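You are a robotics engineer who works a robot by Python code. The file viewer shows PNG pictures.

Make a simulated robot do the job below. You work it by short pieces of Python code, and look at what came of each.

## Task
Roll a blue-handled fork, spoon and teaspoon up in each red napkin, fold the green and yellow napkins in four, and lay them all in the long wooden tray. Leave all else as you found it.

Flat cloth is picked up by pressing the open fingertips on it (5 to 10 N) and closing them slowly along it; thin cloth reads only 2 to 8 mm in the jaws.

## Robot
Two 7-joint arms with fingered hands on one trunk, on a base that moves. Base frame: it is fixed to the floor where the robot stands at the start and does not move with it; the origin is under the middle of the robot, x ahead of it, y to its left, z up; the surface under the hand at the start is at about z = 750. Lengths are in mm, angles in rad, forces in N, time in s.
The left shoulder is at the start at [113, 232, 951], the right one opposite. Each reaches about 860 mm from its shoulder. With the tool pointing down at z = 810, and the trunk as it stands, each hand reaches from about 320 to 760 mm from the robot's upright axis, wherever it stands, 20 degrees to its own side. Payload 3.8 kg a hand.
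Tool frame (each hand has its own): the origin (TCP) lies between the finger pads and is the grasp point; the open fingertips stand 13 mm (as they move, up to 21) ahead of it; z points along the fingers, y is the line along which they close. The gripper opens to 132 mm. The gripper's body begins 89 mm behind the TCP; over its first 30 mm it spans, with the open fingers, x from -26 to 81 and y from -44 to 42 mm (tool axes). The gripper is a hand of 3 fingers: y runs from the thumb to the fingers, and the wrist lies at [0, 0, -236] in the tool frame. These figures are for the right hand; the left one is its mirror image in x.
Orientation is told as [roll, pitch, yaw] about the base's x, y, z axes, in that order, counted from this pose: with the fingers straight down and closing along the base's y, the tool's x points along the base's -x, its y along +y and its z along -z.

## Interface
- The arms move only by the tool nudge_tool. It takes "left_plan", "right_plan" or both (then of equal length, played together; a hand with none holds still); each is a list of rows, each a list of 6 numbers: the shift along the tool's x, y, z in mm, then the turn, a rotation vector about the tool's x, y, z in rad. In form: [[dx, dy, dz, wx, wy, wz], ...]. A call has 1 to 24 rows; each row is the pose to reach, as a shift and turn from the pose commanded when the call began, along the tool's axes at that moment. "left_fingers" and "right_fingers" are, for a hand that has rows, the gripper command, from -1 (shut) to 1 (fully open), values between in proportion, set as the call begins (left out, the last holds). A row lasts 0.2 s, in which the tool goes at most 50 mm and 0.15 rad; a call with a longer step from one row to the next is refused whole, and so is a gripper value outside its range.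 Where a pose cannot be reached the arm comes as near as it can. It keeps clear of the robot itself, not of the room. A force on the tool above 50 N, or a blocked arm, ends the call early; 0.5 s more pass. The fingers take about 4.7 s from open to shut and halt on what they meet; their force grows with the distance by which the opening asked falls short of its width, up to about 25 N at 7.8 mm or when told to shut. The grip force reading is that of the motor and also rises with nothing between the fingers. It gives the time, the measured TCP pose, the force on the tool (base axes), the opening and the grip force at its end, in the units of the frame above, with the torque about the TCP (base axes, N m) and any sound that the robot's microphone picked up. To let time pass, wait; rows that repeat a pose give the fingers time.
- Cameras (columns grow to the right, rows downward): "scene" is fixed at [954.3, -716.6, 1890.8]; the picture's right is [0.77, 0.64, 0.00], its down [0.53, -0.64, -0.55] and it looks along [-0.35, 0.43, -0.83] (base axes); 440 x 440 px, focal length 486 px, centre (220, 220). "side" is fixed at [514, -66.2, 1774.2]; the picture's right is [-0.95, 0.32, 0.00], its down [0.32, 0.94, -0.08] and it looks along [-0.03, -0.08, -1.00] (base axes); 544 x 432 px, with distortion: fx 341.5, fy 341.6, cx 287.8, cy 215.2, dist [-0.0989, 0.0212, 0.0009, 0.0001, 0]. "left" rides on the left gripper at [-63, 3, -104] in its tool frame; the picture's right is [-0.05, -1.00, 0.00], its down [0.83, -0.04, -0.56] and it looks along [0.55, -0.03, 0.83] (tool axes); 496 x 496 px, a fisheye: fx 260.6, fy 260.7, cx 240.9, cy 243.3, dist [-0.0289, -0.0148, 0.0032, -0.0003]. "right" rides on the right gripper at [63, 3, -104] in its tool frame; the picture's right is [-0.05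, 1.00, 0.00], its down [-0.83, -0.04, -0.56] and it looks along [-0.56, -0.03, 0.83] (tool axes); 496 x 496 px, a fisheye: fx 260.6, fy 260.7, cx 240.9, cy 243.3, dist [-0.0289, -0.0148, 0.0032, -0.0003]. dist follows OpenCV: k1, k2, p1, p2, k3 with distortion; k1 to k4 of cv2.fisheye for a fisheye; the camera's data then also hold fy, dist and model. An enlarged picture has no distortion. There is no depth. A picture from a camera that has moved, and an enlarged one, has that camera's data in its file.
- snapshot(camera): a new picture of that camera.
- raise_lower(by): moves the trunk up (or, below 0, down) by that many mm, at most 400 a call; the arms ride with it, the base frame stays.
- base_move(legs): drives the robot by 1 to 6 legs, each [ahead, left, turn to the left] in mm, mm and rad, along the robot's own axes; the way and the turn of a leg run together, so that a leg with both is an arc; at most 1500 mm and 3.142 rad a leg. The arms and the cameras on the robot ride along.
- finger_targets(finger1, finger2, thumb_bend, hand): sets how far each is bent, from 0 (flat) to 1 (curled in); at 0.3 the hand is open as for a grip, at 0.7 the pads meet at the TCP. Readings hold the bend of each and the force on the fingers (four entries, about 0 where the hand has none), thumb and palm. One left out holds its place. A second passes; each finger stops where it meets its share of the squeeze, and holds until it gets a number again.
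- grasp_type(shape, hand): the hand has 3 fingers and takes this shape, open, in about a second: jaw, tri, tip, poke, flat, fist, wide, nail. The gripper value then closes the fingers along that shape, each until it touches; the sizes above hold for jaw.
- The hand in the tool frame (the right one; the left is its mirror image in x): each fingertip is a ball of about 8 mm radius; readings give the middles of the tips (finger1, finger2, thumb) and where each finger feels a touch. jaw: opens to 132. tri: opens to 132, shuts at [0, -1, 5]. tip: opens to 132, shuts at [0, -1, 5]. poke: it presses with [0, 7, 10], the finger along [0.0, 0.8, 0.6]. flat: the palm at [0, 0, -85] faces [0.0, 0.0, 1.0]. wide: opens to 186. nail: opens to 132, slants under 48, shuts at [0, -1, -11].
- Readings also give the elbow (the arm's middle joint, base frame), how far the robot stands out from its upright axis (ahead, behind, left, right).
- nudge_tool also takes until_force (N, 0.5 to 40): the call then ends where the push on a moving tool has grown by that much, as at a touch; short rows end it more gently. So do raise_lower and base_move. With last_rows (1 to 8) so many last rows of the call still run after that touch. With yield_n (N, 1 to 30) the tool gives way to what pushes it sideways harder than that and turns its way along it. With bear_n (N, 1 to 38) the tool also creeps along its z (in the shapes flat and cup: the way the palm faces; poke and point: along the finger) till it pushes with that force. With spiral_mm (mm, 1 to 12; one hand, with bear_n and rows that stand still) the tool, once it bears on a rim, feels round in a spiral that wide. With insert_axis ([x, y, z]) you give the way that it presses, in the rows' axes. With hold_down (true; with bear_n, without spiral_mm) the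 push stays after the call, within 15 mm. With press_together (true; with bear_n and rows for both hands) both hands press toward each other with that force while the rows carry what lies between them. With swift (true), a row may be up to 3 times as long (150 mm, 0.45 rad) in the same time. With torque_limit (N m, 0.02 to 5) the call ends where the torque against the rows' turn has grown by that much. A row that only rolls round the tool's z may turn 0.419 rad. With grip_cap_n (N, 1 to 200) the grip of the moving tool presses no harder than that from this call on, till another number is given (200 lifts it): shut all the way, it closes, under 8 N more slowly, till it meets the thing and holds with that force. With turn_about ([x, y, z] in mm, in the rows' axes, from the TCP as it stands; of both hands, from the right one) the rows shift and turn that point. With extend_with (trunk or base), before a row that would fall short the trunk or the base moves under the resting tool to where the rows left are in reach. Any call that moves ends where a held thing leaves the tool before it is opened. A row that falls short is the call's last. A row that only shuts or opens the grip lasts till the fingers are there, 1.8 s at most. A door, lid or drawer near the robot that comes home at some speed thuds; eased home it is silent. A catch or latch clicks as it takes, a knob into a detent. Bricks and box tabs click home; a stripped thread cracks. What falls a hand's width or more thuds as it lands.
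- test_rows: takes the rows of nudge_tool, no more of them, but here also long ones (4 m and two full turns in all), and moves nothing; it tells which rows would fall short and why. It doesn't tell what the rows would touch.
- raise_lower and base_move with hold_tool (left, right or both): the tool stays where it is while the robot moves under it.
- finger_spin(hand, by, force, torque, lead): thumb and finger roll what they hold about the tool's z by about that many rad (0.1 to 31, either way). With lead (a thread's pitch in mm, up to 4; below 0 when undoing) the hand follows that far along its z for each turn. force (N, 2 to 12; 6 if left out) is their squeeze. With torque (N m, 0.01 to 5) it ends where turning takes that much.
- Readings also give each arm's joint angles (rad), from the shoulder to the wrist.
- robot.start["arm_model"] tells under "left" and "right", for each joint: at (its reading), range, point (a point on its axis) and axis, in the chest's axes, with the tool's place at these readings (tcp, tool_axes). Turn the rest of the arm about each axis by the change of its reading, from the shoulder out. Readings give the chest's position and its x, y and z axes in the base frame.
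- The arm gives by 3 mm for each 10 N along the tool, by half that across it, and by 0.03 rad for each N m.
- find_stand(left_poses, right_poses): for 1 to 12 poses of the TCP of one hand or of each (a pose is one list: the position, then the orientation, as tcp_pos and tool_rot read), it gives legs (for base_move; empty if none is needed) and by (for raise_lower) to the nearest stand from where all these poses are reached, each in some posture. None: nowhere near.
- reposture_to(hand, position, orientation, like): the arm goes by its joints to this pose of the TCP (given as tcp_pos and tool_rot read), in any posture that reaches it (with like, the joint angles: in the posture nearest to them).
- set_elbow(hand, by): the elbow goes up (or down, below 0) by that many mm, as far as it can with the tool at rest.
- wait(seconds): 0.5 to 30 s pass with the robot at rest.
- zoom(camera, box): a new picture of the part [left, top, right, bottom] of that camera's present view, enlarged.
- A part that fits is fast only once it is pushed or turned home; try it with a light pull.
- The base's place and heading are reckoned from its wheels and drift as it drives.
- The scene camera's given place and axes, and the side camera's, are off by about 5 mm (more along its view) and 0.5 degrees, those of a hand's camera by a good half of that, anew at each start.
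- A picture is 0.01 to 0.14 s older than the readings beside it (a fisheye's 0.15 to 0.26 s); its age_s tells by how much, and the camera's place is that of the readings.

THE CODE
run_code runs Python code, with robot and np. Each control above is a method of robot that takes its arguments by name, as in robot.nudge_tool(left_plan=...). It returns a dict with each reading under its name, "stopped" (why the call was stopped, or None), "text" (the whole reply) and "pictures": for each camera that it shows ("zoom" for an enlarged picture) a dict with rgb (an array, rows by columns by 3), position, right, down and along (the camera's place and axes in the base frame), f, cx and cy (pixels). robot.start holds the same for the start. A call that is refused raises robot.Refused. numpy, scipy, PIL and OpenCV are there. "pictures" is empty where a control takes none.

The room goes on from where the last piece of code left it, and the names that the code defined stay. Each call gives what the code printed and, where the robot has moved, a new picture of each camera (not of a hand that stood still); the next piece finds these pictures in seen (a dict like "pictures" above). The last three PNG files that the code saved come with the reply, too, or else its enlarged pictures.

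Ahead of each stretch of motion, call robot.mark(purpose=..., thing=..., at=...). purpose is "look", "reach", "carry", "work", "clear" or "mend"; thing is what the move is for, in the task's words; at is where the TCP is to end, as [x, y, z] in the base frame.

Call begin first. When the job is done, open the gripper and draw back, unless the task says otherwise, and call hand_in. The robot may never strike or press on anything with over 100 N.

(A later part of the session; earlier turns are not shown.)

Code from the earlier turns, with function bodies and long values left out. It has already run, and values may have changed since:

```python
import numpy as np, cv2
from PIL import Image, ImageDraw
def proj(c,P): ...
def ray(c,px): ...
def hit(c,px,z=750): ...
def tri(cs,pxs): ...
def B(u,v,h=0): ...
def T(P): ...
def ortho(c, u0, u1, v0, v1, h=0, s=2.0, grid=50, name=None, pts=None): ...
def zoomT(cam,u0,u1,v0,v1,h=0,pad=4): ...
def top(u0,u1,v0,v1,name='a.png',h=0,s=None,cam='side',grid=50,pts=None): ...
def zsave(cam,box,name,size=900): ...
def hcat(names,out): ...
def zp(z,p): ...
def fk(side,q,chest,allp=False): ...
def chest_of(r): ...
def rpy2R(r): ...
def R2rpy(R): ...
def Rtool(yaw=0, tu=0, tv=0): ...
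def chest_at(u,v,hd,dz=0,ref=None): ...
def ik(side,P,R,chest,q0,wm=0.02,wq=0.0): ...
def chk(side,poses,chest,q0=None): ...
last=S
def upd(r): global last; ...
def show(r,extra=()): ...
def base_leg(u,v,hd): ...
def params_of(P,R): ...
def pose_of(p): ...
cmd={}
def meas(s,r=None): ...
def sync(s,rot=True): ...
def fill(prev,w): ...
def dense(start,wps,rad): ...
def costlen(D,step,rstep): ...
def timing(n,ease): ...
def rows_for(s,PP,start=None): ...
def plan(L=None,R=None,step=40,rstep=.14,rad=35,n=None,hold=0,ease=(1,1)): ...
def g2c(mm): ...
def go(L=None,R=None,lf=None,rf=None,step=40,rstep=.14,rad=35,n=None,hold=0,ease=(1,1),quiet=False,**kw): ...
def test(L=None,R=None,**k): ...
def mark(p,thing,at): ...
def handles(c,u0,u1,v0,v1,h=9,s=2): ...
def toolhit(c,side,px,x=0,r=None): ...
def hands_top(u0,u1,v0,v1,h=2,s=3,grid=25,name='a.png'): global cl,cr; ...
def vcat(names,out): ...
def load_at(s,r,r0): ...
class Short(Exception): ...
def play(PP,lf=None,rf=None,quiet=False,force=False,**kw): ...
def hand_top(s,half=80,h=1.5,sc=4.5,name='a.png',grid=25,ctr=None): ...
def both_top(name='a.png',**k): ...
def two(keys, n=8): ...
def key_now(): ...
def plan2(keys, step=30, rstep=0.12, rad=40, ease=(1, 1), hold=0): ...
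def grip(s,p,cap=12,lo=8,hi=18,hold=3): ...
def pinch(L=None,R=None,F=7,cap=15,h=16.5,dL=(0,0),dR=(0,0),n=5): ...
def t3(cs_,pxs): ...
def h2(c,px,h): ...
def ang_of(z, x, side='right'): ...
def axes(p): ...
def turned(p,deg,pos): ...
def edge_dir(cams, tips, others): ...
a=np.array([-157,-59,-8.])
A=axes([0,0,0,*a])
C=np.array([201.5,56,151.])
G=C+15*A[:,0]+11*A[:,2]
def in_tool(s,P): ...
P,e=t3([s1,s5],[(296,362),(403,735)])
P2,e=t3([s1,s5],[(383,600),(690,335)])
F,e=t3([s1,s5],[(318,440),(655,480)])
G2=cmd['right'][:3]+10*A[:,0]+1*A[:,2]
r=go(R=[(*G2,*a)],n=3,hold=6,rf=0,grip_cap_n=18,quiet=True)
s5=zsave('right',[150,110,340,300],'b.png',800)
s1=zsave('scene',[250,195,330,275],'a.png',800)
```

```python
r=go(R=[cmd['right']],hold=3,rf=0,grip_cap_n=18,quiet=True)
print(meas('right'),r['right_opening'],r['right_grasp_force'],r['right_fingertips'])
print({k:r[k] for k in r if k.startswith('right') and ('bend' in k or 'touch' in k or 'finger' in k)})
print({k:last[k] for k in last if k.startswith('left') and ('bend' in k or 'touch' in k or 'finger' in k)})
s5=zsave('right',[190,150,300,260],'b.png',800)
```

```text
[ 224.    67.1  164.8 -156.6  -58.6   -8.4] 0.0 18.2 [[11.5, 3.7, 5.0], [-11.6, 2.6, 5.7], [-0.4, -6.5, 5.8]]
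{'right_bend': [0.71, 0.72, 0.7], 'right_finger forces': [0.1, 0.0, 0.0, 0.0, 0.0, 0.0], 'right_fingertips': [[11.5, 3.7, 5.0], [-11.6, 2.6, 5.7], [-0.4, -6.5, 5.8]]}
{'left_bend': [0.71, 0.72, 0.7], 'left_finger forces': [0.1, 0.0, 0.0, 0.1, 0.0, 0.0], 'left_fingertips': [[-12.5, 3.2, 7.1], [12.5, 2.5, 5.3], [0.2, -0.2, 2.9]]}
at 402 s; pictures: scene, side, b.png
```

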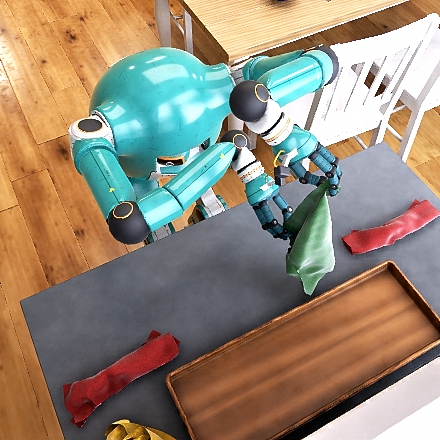

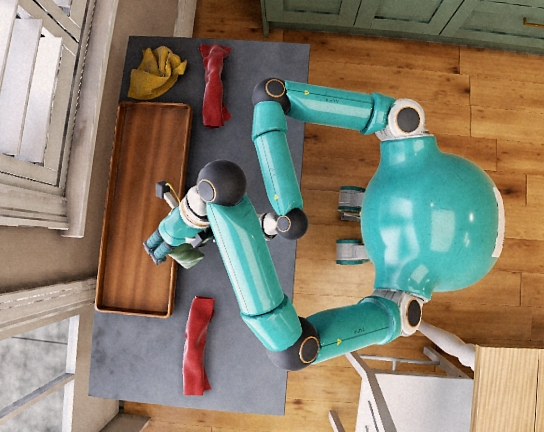

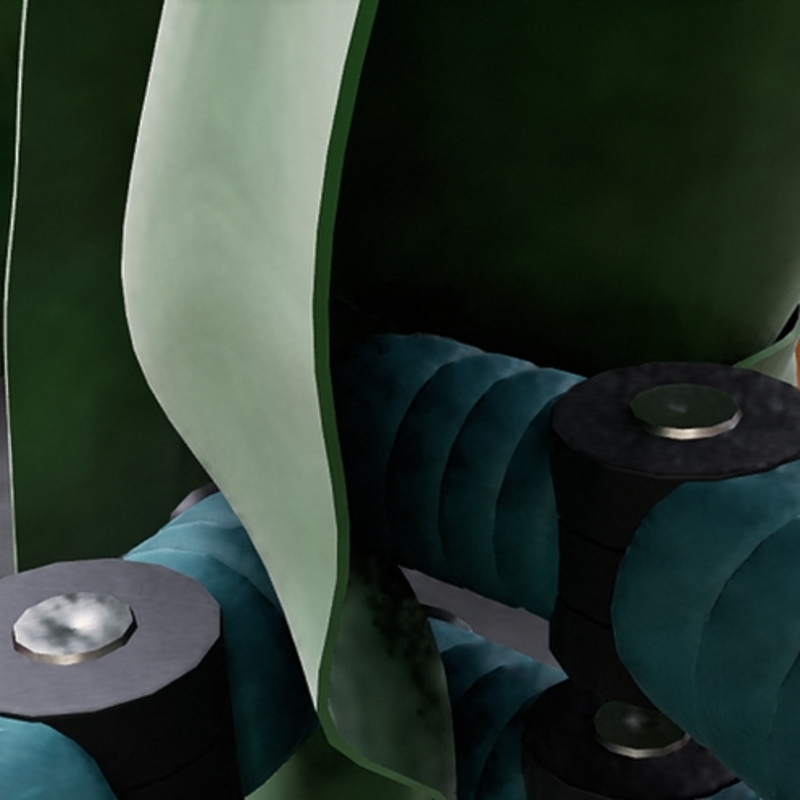

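```python
mark('work','green napkin: spread it',(240,-5,350))
Lw=[(262,110,366,-68,-43,-22),(254,110,360,-76,-44,-14),(246,110,354,-84,-45,-6),(240,110,350,-90,-45,0)]
Rw=[(228,20,175,-145,-56,-6),(235,-52,208,-125,-52,-4),(240,-102,275,-105,-48,-2),(240,-116,350,-90,-45,0)]
def pair(Lw,Rw,step=25,rstep=.12,ease=(1,1),hold=0):
    # both hands through matching waypoints, in step, on a smooth curve
    from scipy.interpolate import PchipInterpolator as PI
    K=np.c_[np.array([cmd['left']]+[list(w)+list(cmd['left'][len(w):]) for w in Lw],float),np.array([cmd['right']]+[list(w)+list(cmd['right'][len(w):]) for w in Rw],float)]
    d=np.maximum(np.diff(costlen(K[:,:6],step,rstep)),np.diff(costlen(K[:,6:],step,rstep)));s=np.r_[0,np.cumsum(d+1e-6)]
    D=PI(s,K)(np.linspace(0,s[-1],200))
    C=np.r_[0,np.cumsum(np.maximum(np.diff(costlen(D[:,:6],step,rstep)),np.diff(costlen(D[:,6:],step,rstep))))]
    N=int(np.ceil(C[-1]+.45*ease[0]+.85*ease[1]));tt=np.r_[timing(N,ease),np.ones(hold)]
    Q=np.array([[np.interp(t*C[-1],C,D[:,k]) for k in range(12)] for t in tt])
    return {'left':Q[:,:6],'right':Q[:,6:]}
PP=pair(Lw,Rw,step=24);print(len(PP['left']),np.round(np.linalg.norm(PP['left'][:,:3]-PP['right'][:,:3],axis=1)))
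r=play(PP,quiet=True)
print(r['left_grasp_force'],r['right_grasp_force'],r['left_wrist_force'],r['right_wrist_force'])
s1=zsave('scene',[180,160,380,340],'a.png',1000)
```

```text
14 [215. 214. 214. 217. 220. 223. 225. 226. 227. 226. 225. 226. 226. 226.]
17.6 18.4 [0.1, -0.2, 2.0] [0.1, -0.1, -0.7]
at 405 s; pictures: scene, right, left, side, a.png
```

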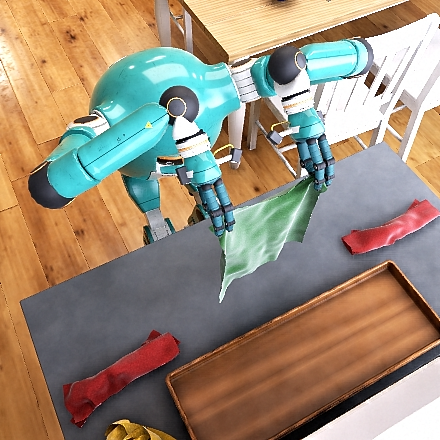

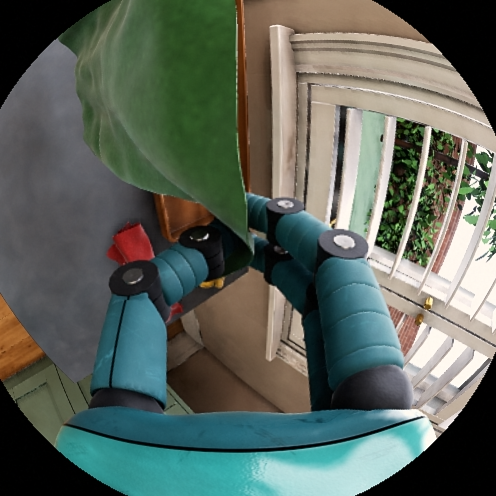

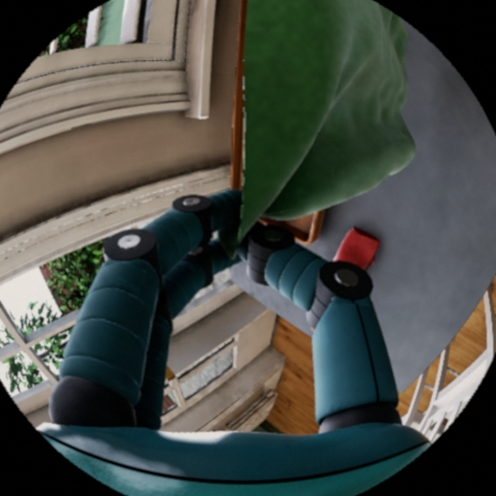

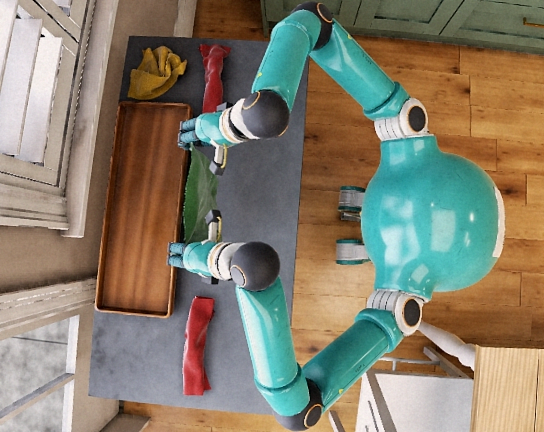

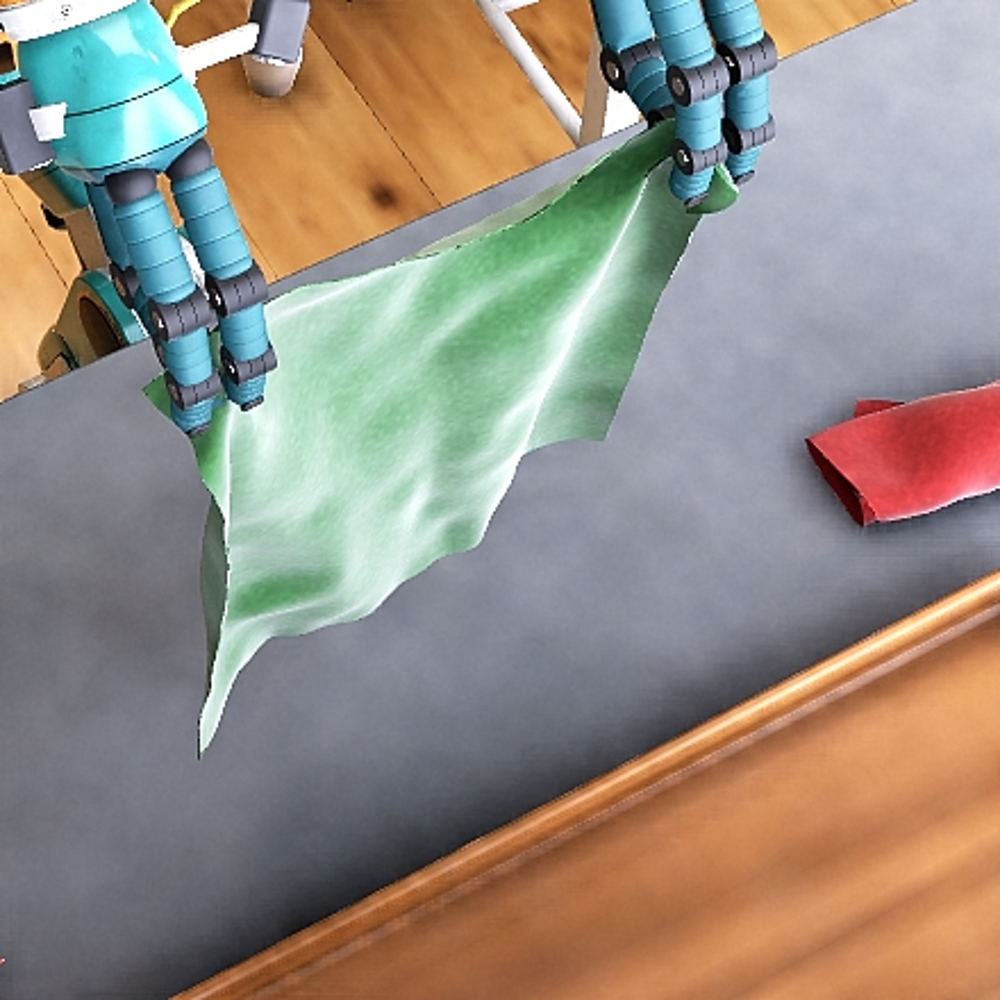

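```python
s1=zsave('scene',[180,160,380,340],'a.png',1000)
s3=zsave('left',[230,0,470,240],'b.png',900)
s5=zsave('right',[30,0,270,240],'c.png',900)
for px in [(200,757),(605,440),(480,547),(290,635)]:
    print(px,[h2(s1,px,h).tolist() for h in (60,100,140,180)])
```

```text
(200, 757) [[253.8, -136.4, 60.0], [269.6, -144.7, 100.0], [285.4, -153.1, 140.0], [301.1, -161.5, 180.0]]
(605, 440) [[194.9, 133.7, 60.0], [212.8, 115.3, 100.0], [230.8, 96.9, 140.0], [248.8, 78.6, 180.0]]
(480, 547) [[218.6, 42.8, 60.0], [235.7, 27.8, 100.0], [252.8, 12.8, 140.0], [269.9, -2.2, 180.0]]
(290, 635) [[217.0, -66.4, 60.0], [234.1, -77.4, 100.0], [251.3, -88.3, 140.0], [268.4, -99.3, 180.0]]
at 407 s; pictures: a.png, b.png, c.png
```

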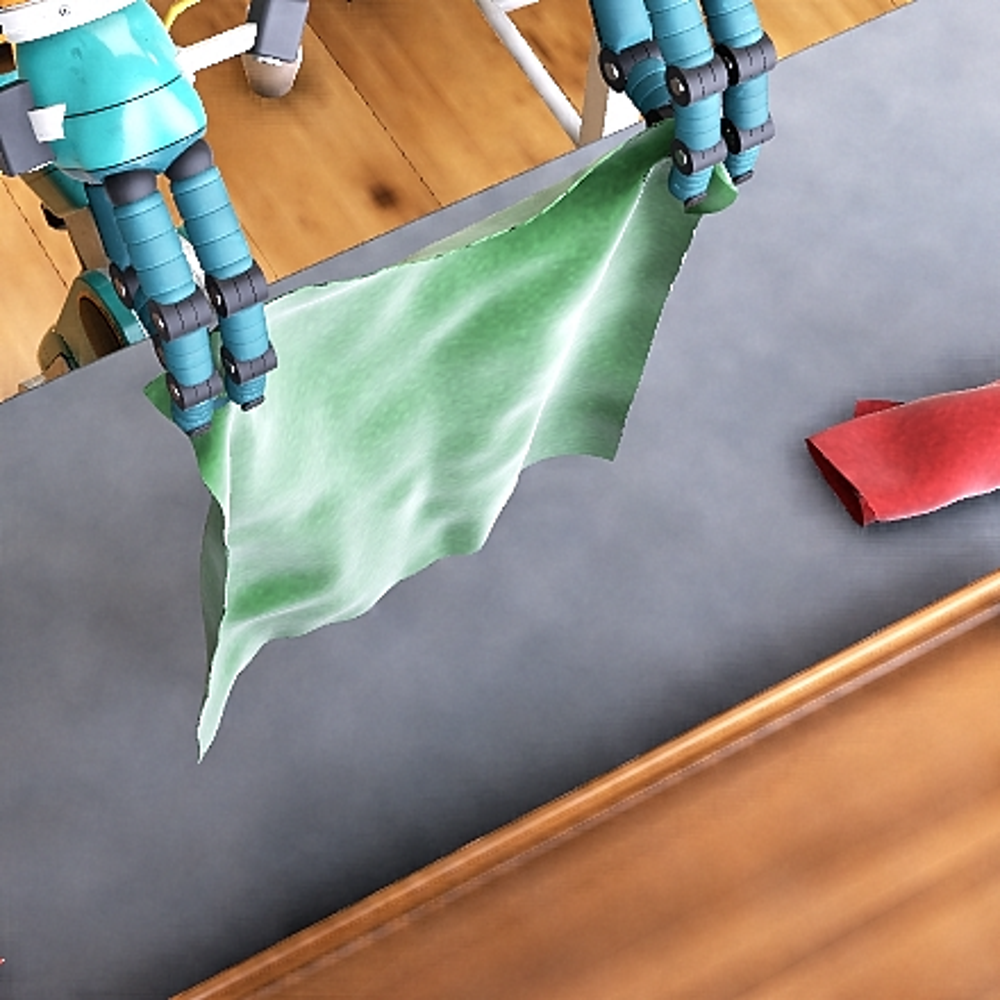

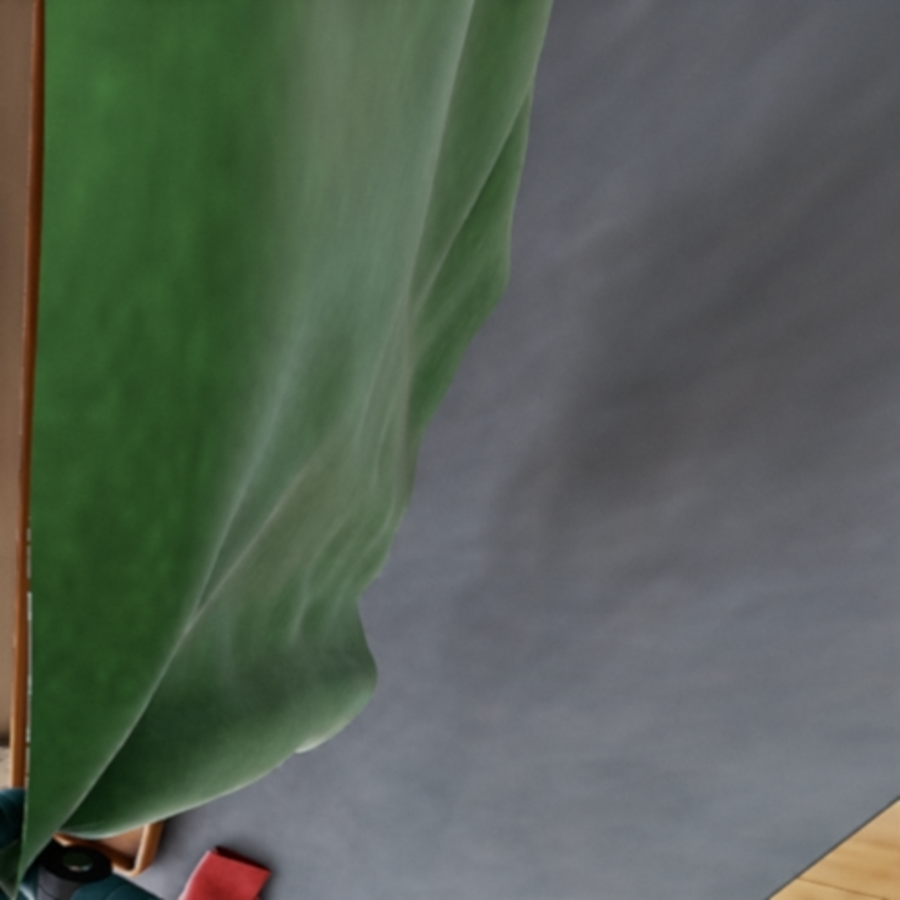

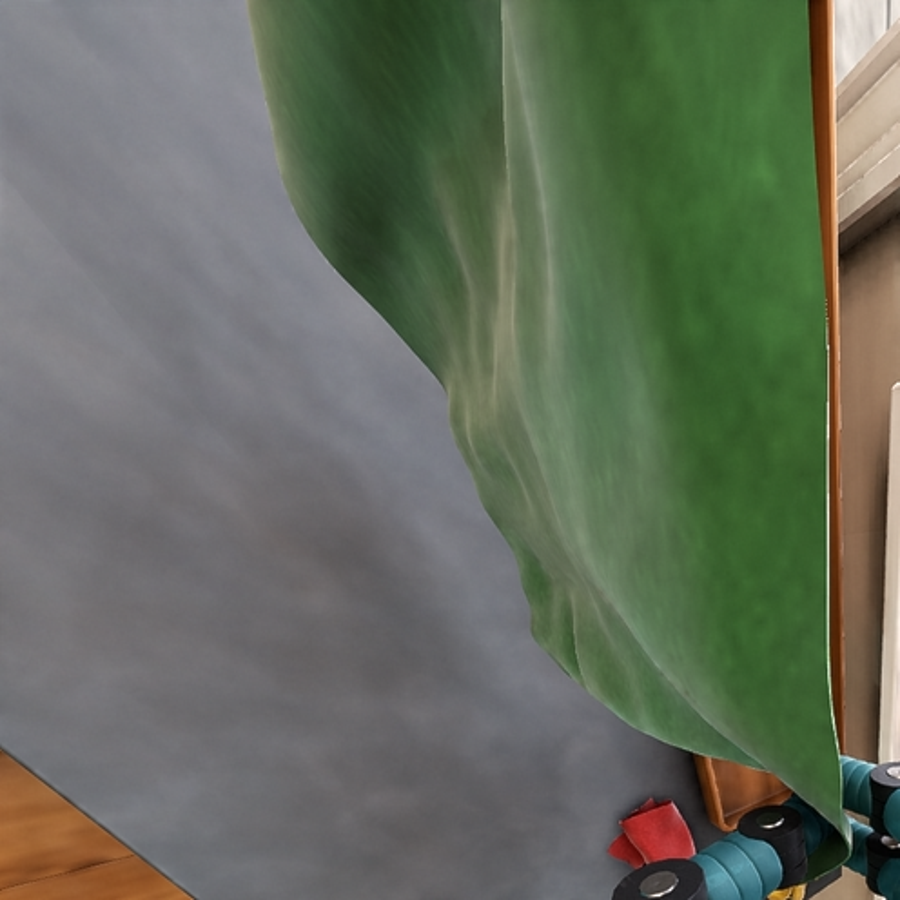

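```python
mark('work','green napkin: fold in half',(330,85,140))
W=[(175,60,318,-36),(135,85,290,-30),(150,85,258,-30),(215,85,212,-34),(332,85,135,-40)]
PP=pair([(u,v+114,h,-90,t,0) for u,v,h,t in W],[(u,v-114,h,-90,t,0) for u,v,h,t in W],step=22);print(len(PP['left']))
r=play(PP,quiet=True)
print(r['left_grasp_force'],r['right_grasp_force'])
top(80,380,-120,280,'a.png',cam='side',grid=25,h=2,s=2.3);top(80,380,-120,280,'b.png',cam='scene',grid=25,h=2,s=2.3);hands_top(100,360,-120,280,h=2,s=2,name='c.png')
```

```text
20
18.5 17.8
at 411 s; pictures: scene, right, left, side, a.png, b.png, c.png
```

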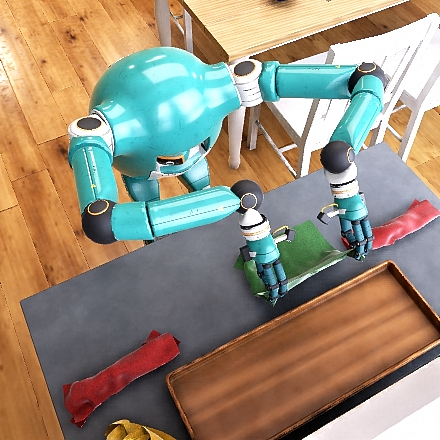

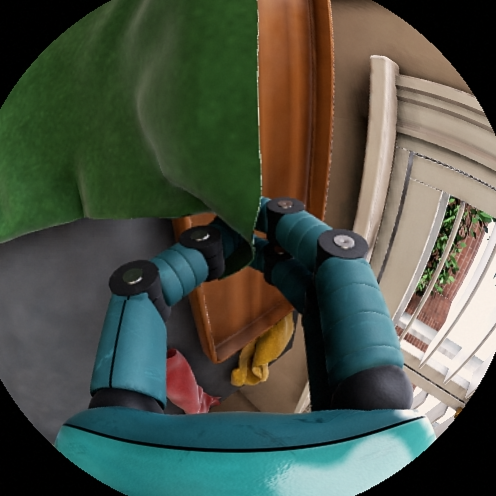

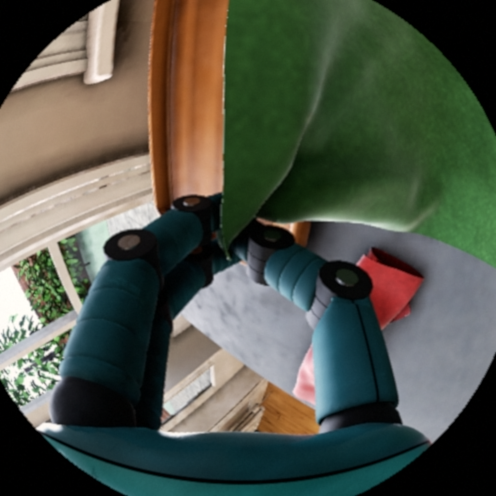

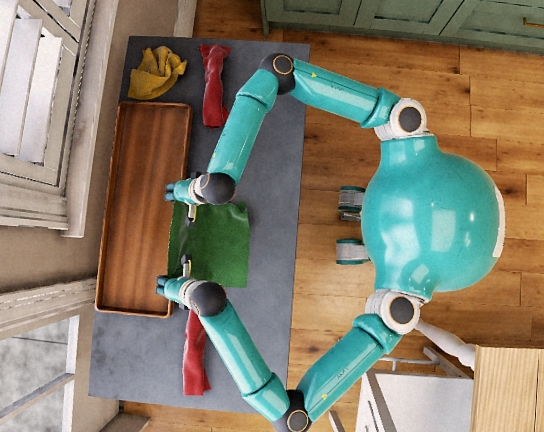

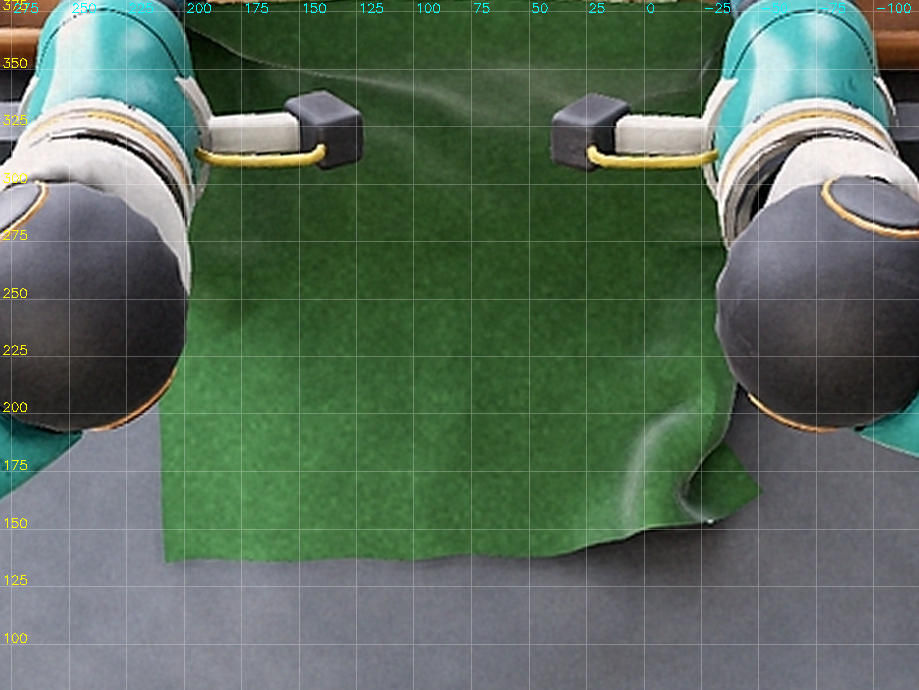

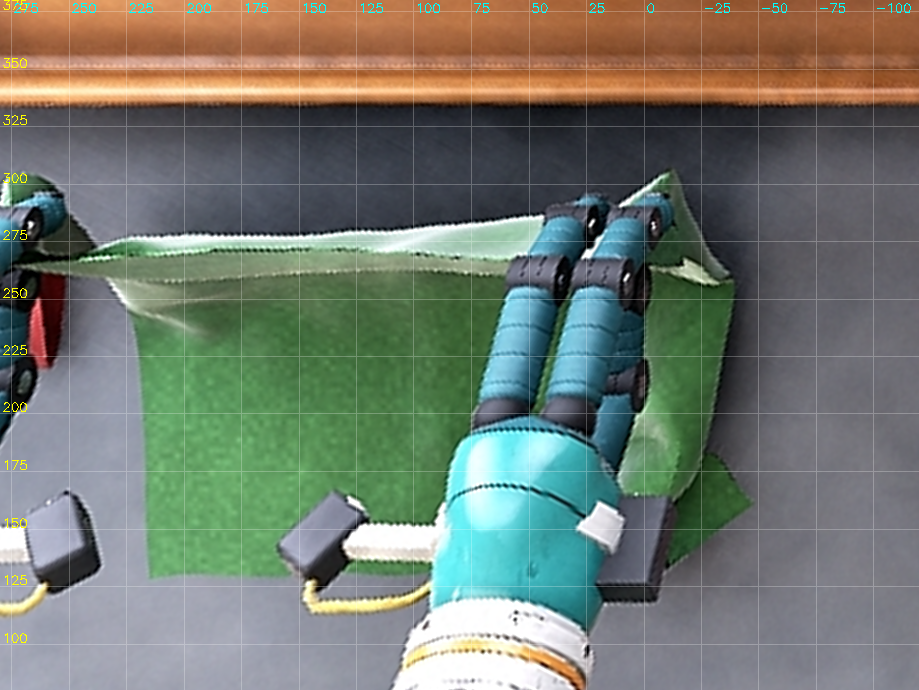

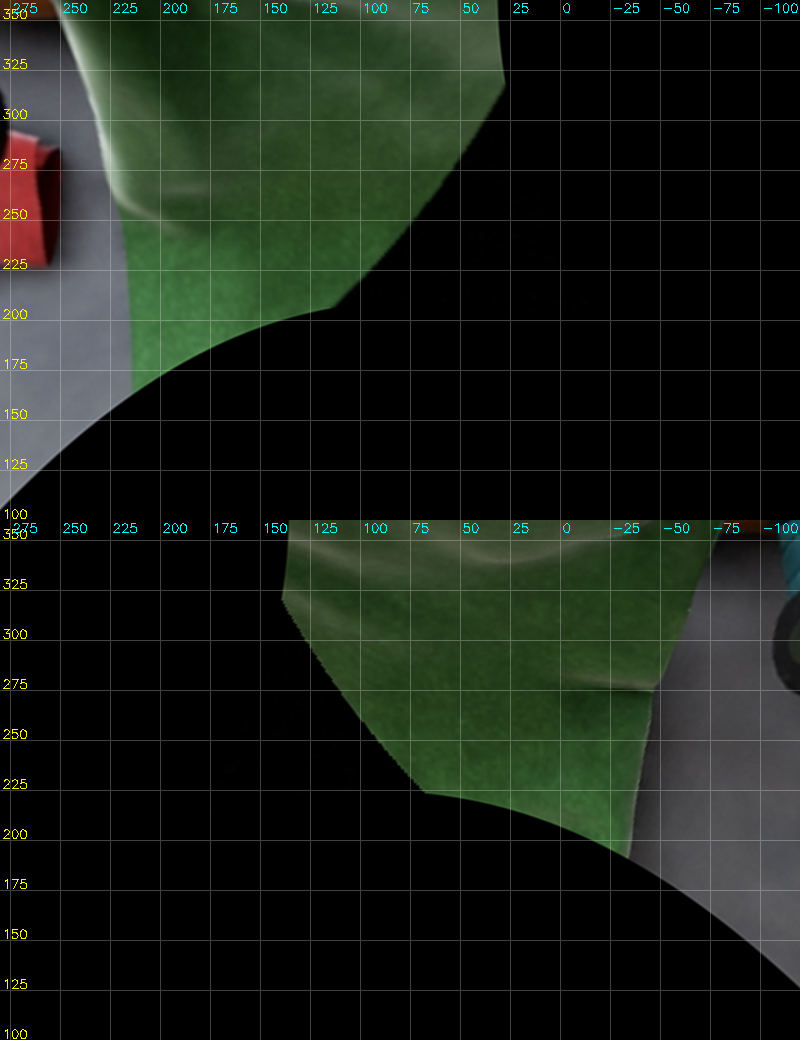

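```python
top(110,280,-110,60,'a.png',cam='side',grid=25,h=2,s=5.2);zsave('scene',[222,235,282,305],'b.png',900)
```

```text
at 411 s; pictures: a.png, b.png
```

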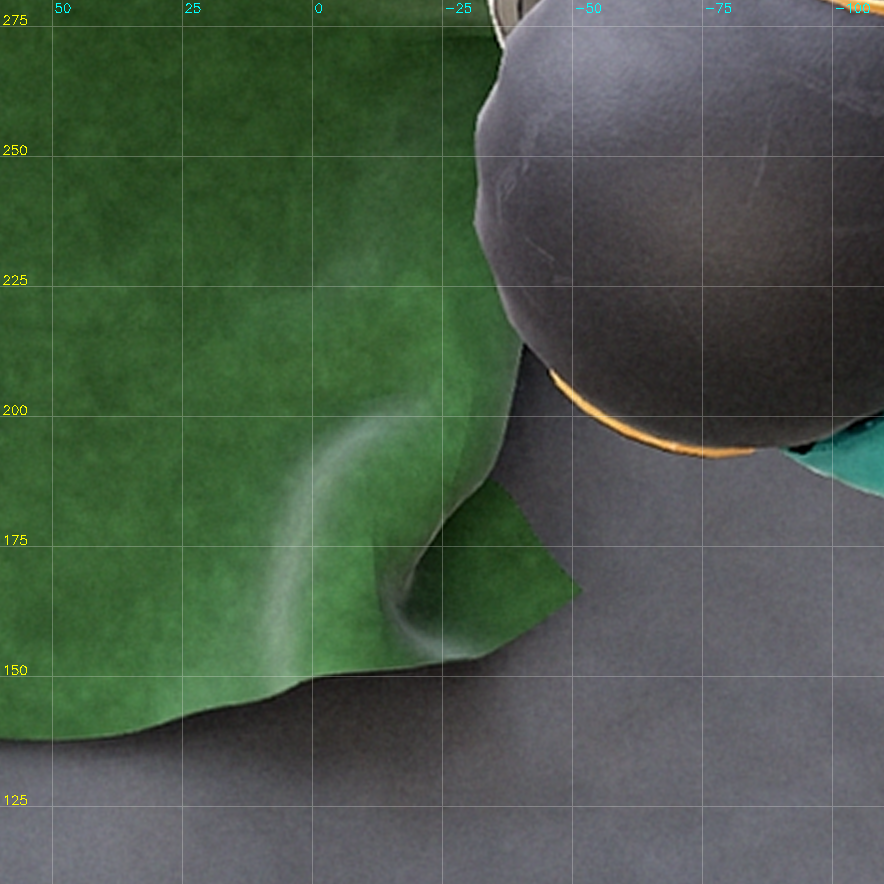

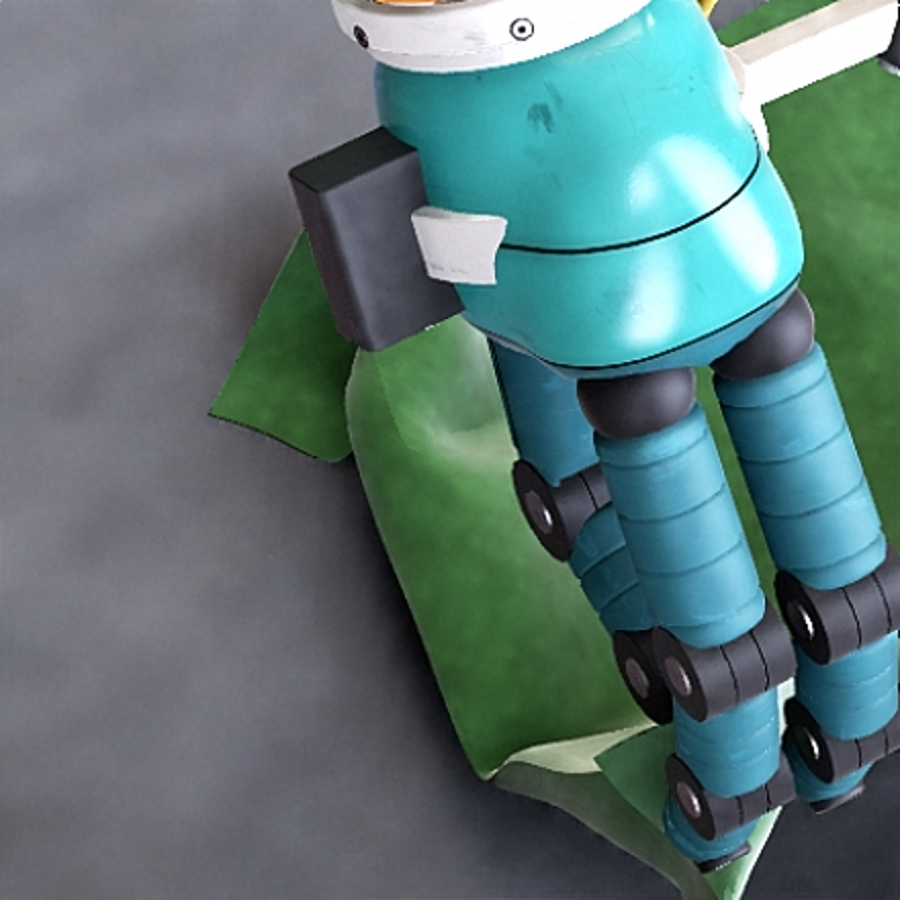

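```python
mark('mend','green napkin: edge folded under',(150,20,305))
for tl,tr,yw in((-20,-8,-112),(-25,-15,-112),(-28,-22,-115)):
    try:
        PP=pair([(250,180,230,-90,-32,0),(150,137,305,-90,tl,0)],[(250,-50,230,-100,-26,0),(150,-95,305,yw,tr,0)],step=24,hold=3)
        r=play(PP,quiet=True);break
    except Short as e: print(e)
print(cmd,r['left_grasp_force'],r['right_grasp_force'])
s1=zsave('scene',[170,150,350,330],'a.png',1000)
s2=zsave('side',[180,140,300,300],'b.png',900)
```

```text
{'left': array([150., 137., 305., -90., -20.,   0.]), 'right': array([ 150.,  -95.,  305., -112.,   -8.,    0.])} 17.8 18.0
at 415 s; pictures: scene, right, left, side, a.png, b.png
```

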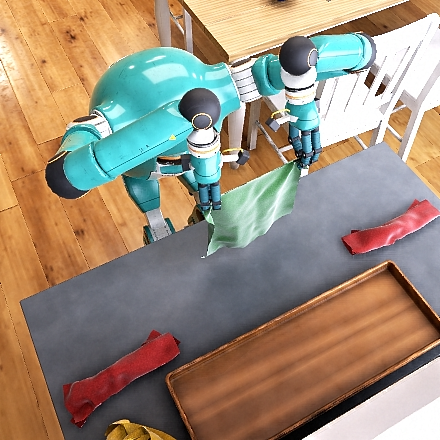

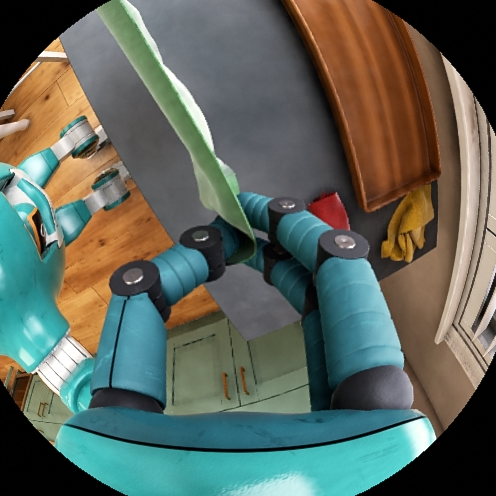

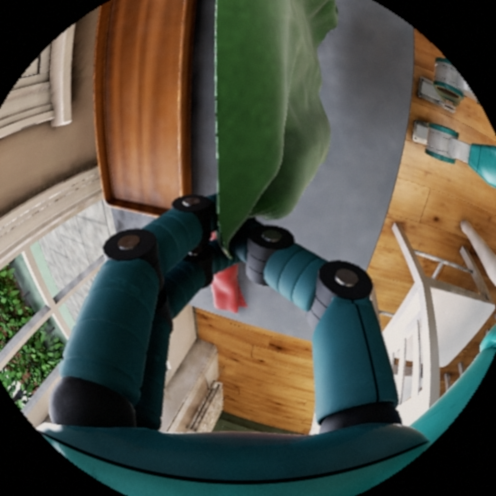

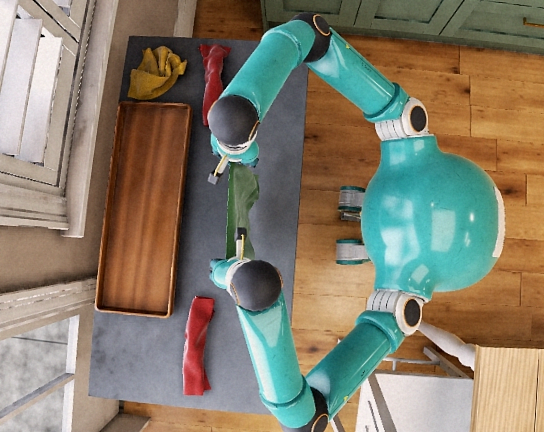

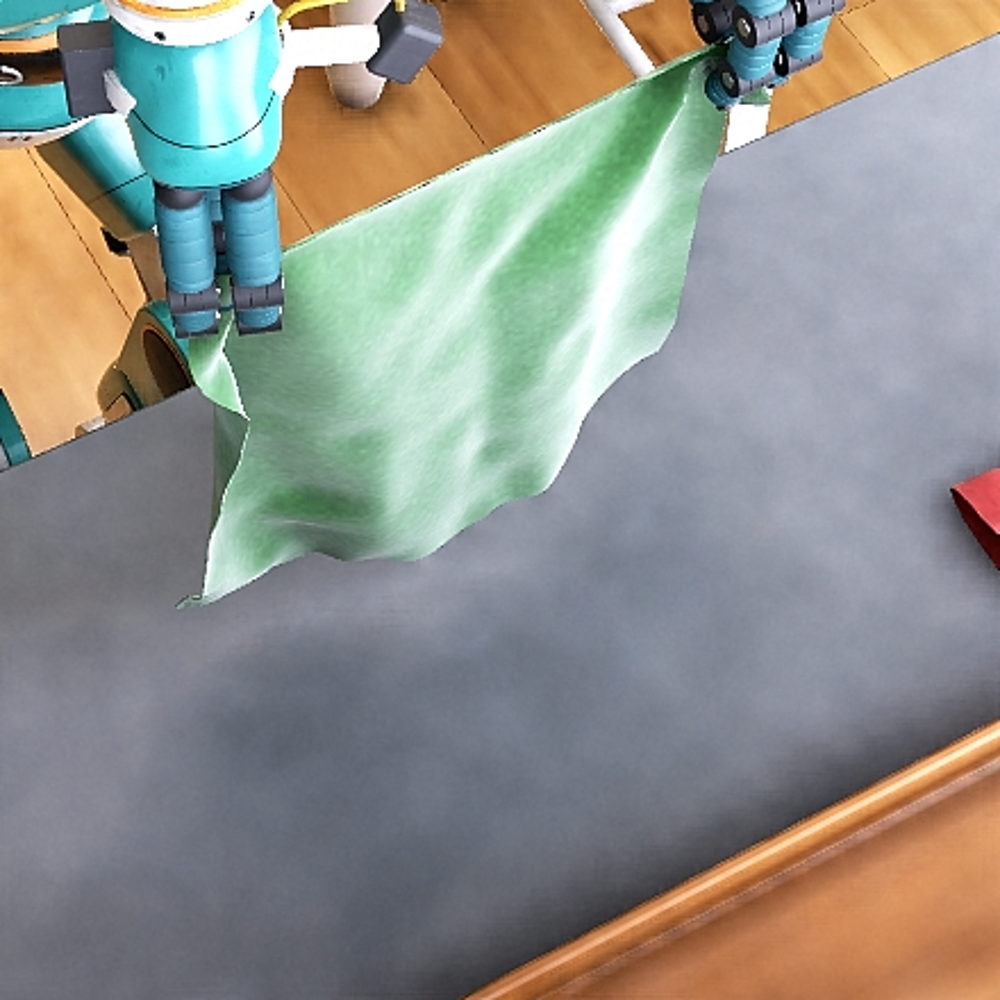

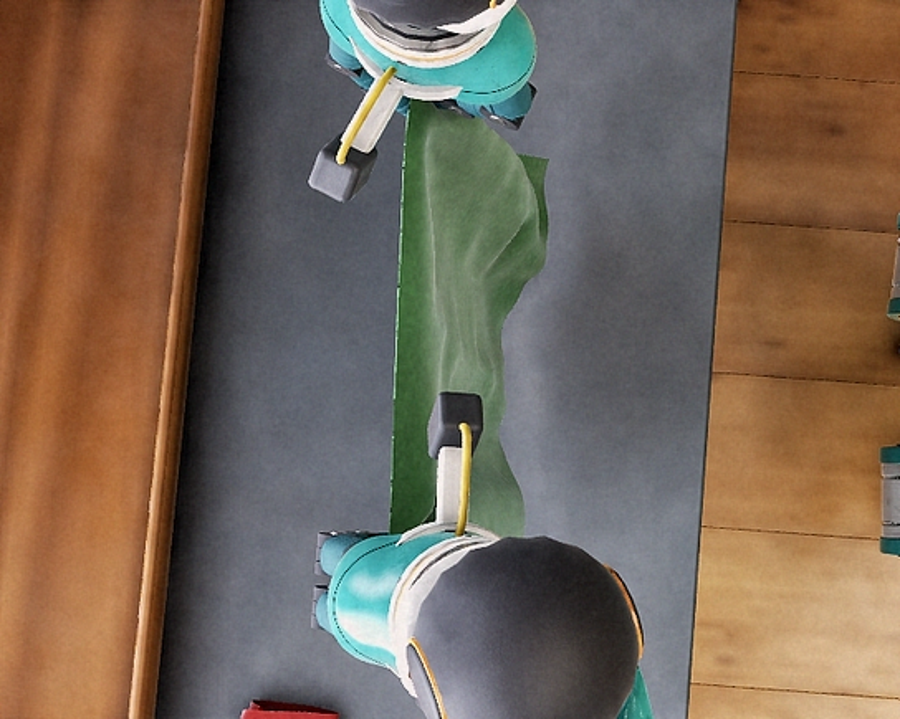

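```python
r=go(R=[(150,-97,305,-145,-4,0)],rstep=.12,hold=3,quiet=True)
print(r['left_grasp_force'],r['right_grasp_force'],r['right_joint angles'])
s1=zsave('scene',[170,150,350,330],'a.png',1000)
cr=robot.snapshot(camera='right')['pictures']['right'];Image.fromarray(cr['rgb']).resize((992,992),Image.BICUBIC).save('c.png')
```

```text
17.4 17.9 [2.794, 0.923, -1.309, 1.335, 2.061, -2.012, 2.103]
at 420 s; pictures: scene, right, side, a.png, c.png
```

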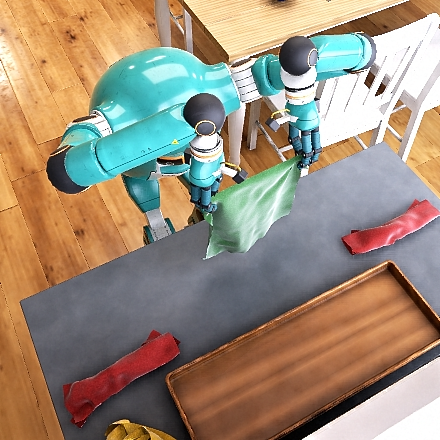

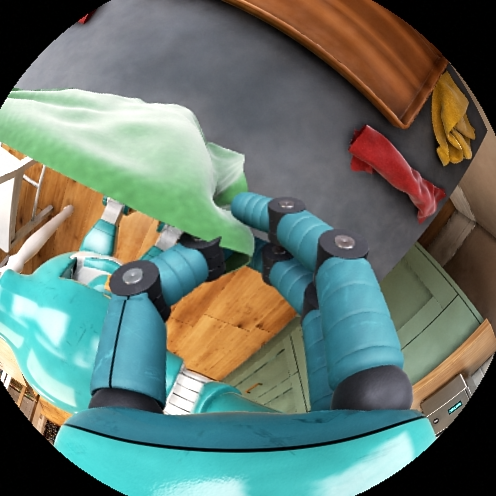

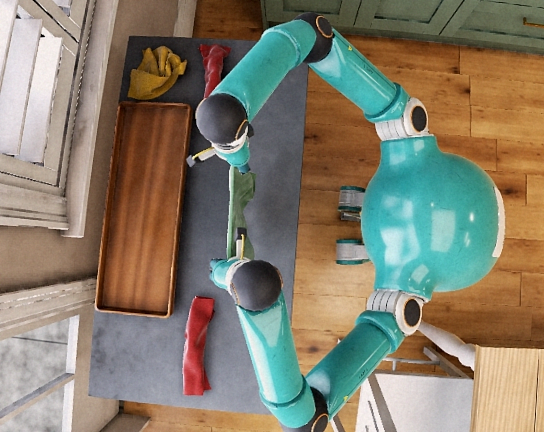

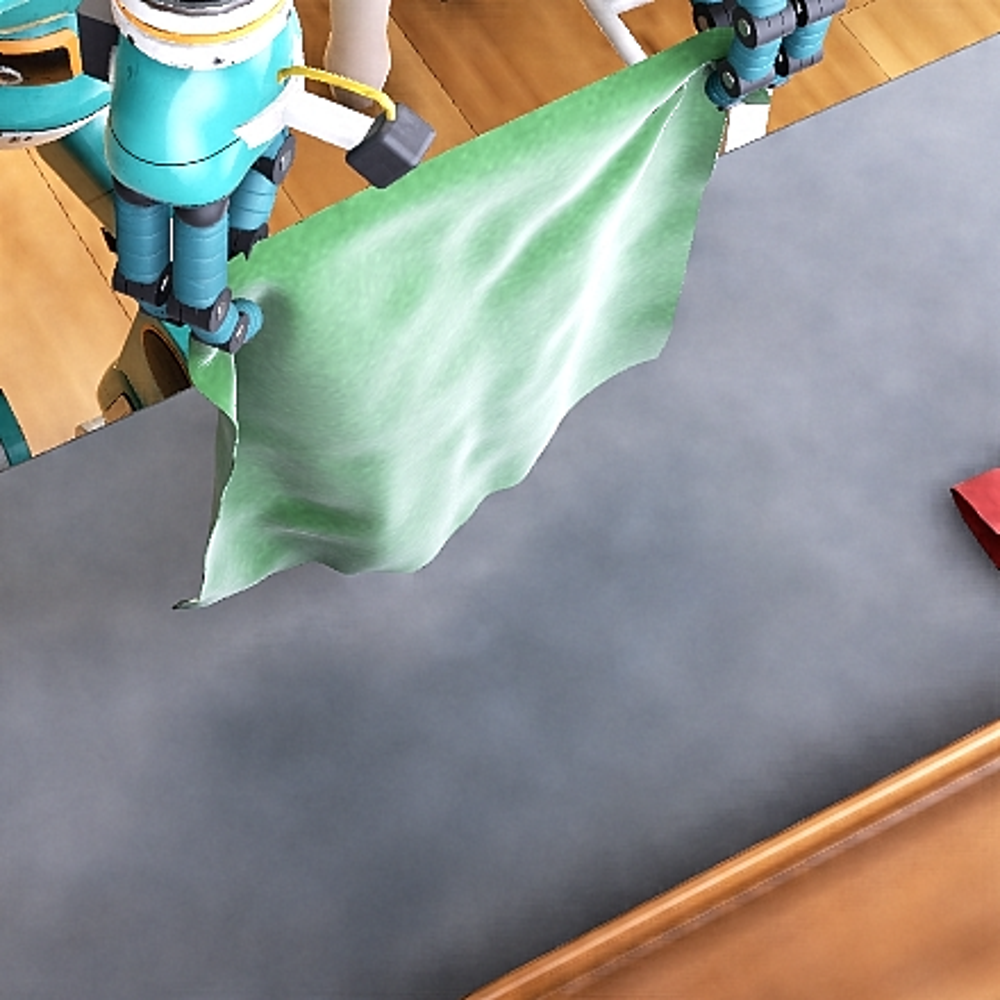

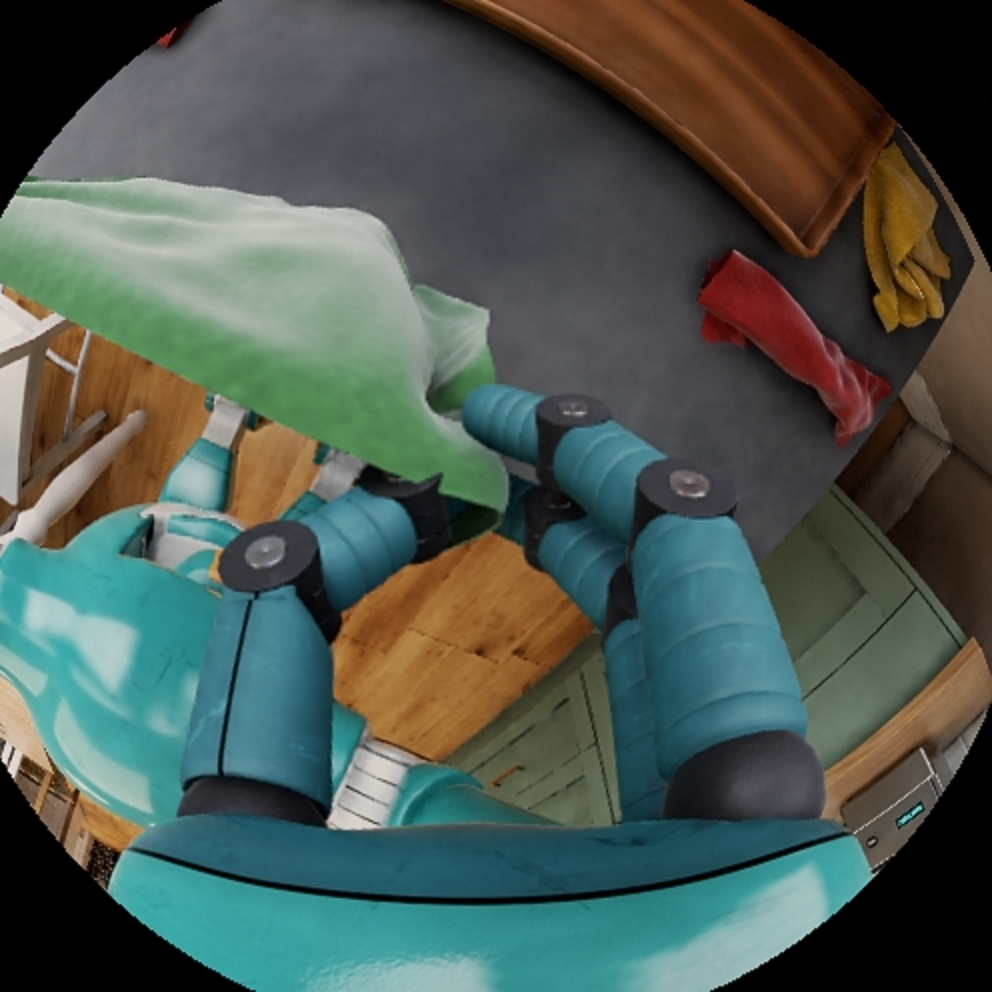

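```python
mark('work','green napkin: fold in half',(335,85,140))
W=[(135,-35,296,-20,-6,-135),(150,-15,262,-20,-8,-135),(215,35,212,-24,-14,-130),(290,80,160,-28,-22,-122),(340,85,138,-32,-28,-115)]
PP=pair([(u,v+116,h,-90,tl,0) for u,v,h,tl,tr,y in W],[(u,v-116,h,y,tr,0) for u,v,h,tl,tr,y in W],step=22);print(len(PP['left']))
r=play(PP,quiet=True)
print(r['left_grasp_force'],r['right_grasp_force'])
top(80,380,-140,280,'a.png',cam='side',grid=25,h=2,s=2.3);top(80,380,-140,280,'b.png',cam='scene',grid=25,h=2,s=2.3);hands_top(100,360,-140,280,h=2,s=2,name='c.png')
```

```text
18
17.7 17.7
at 424 s; pictures: scene, right, left, side, a.png, b.png, c.png
```

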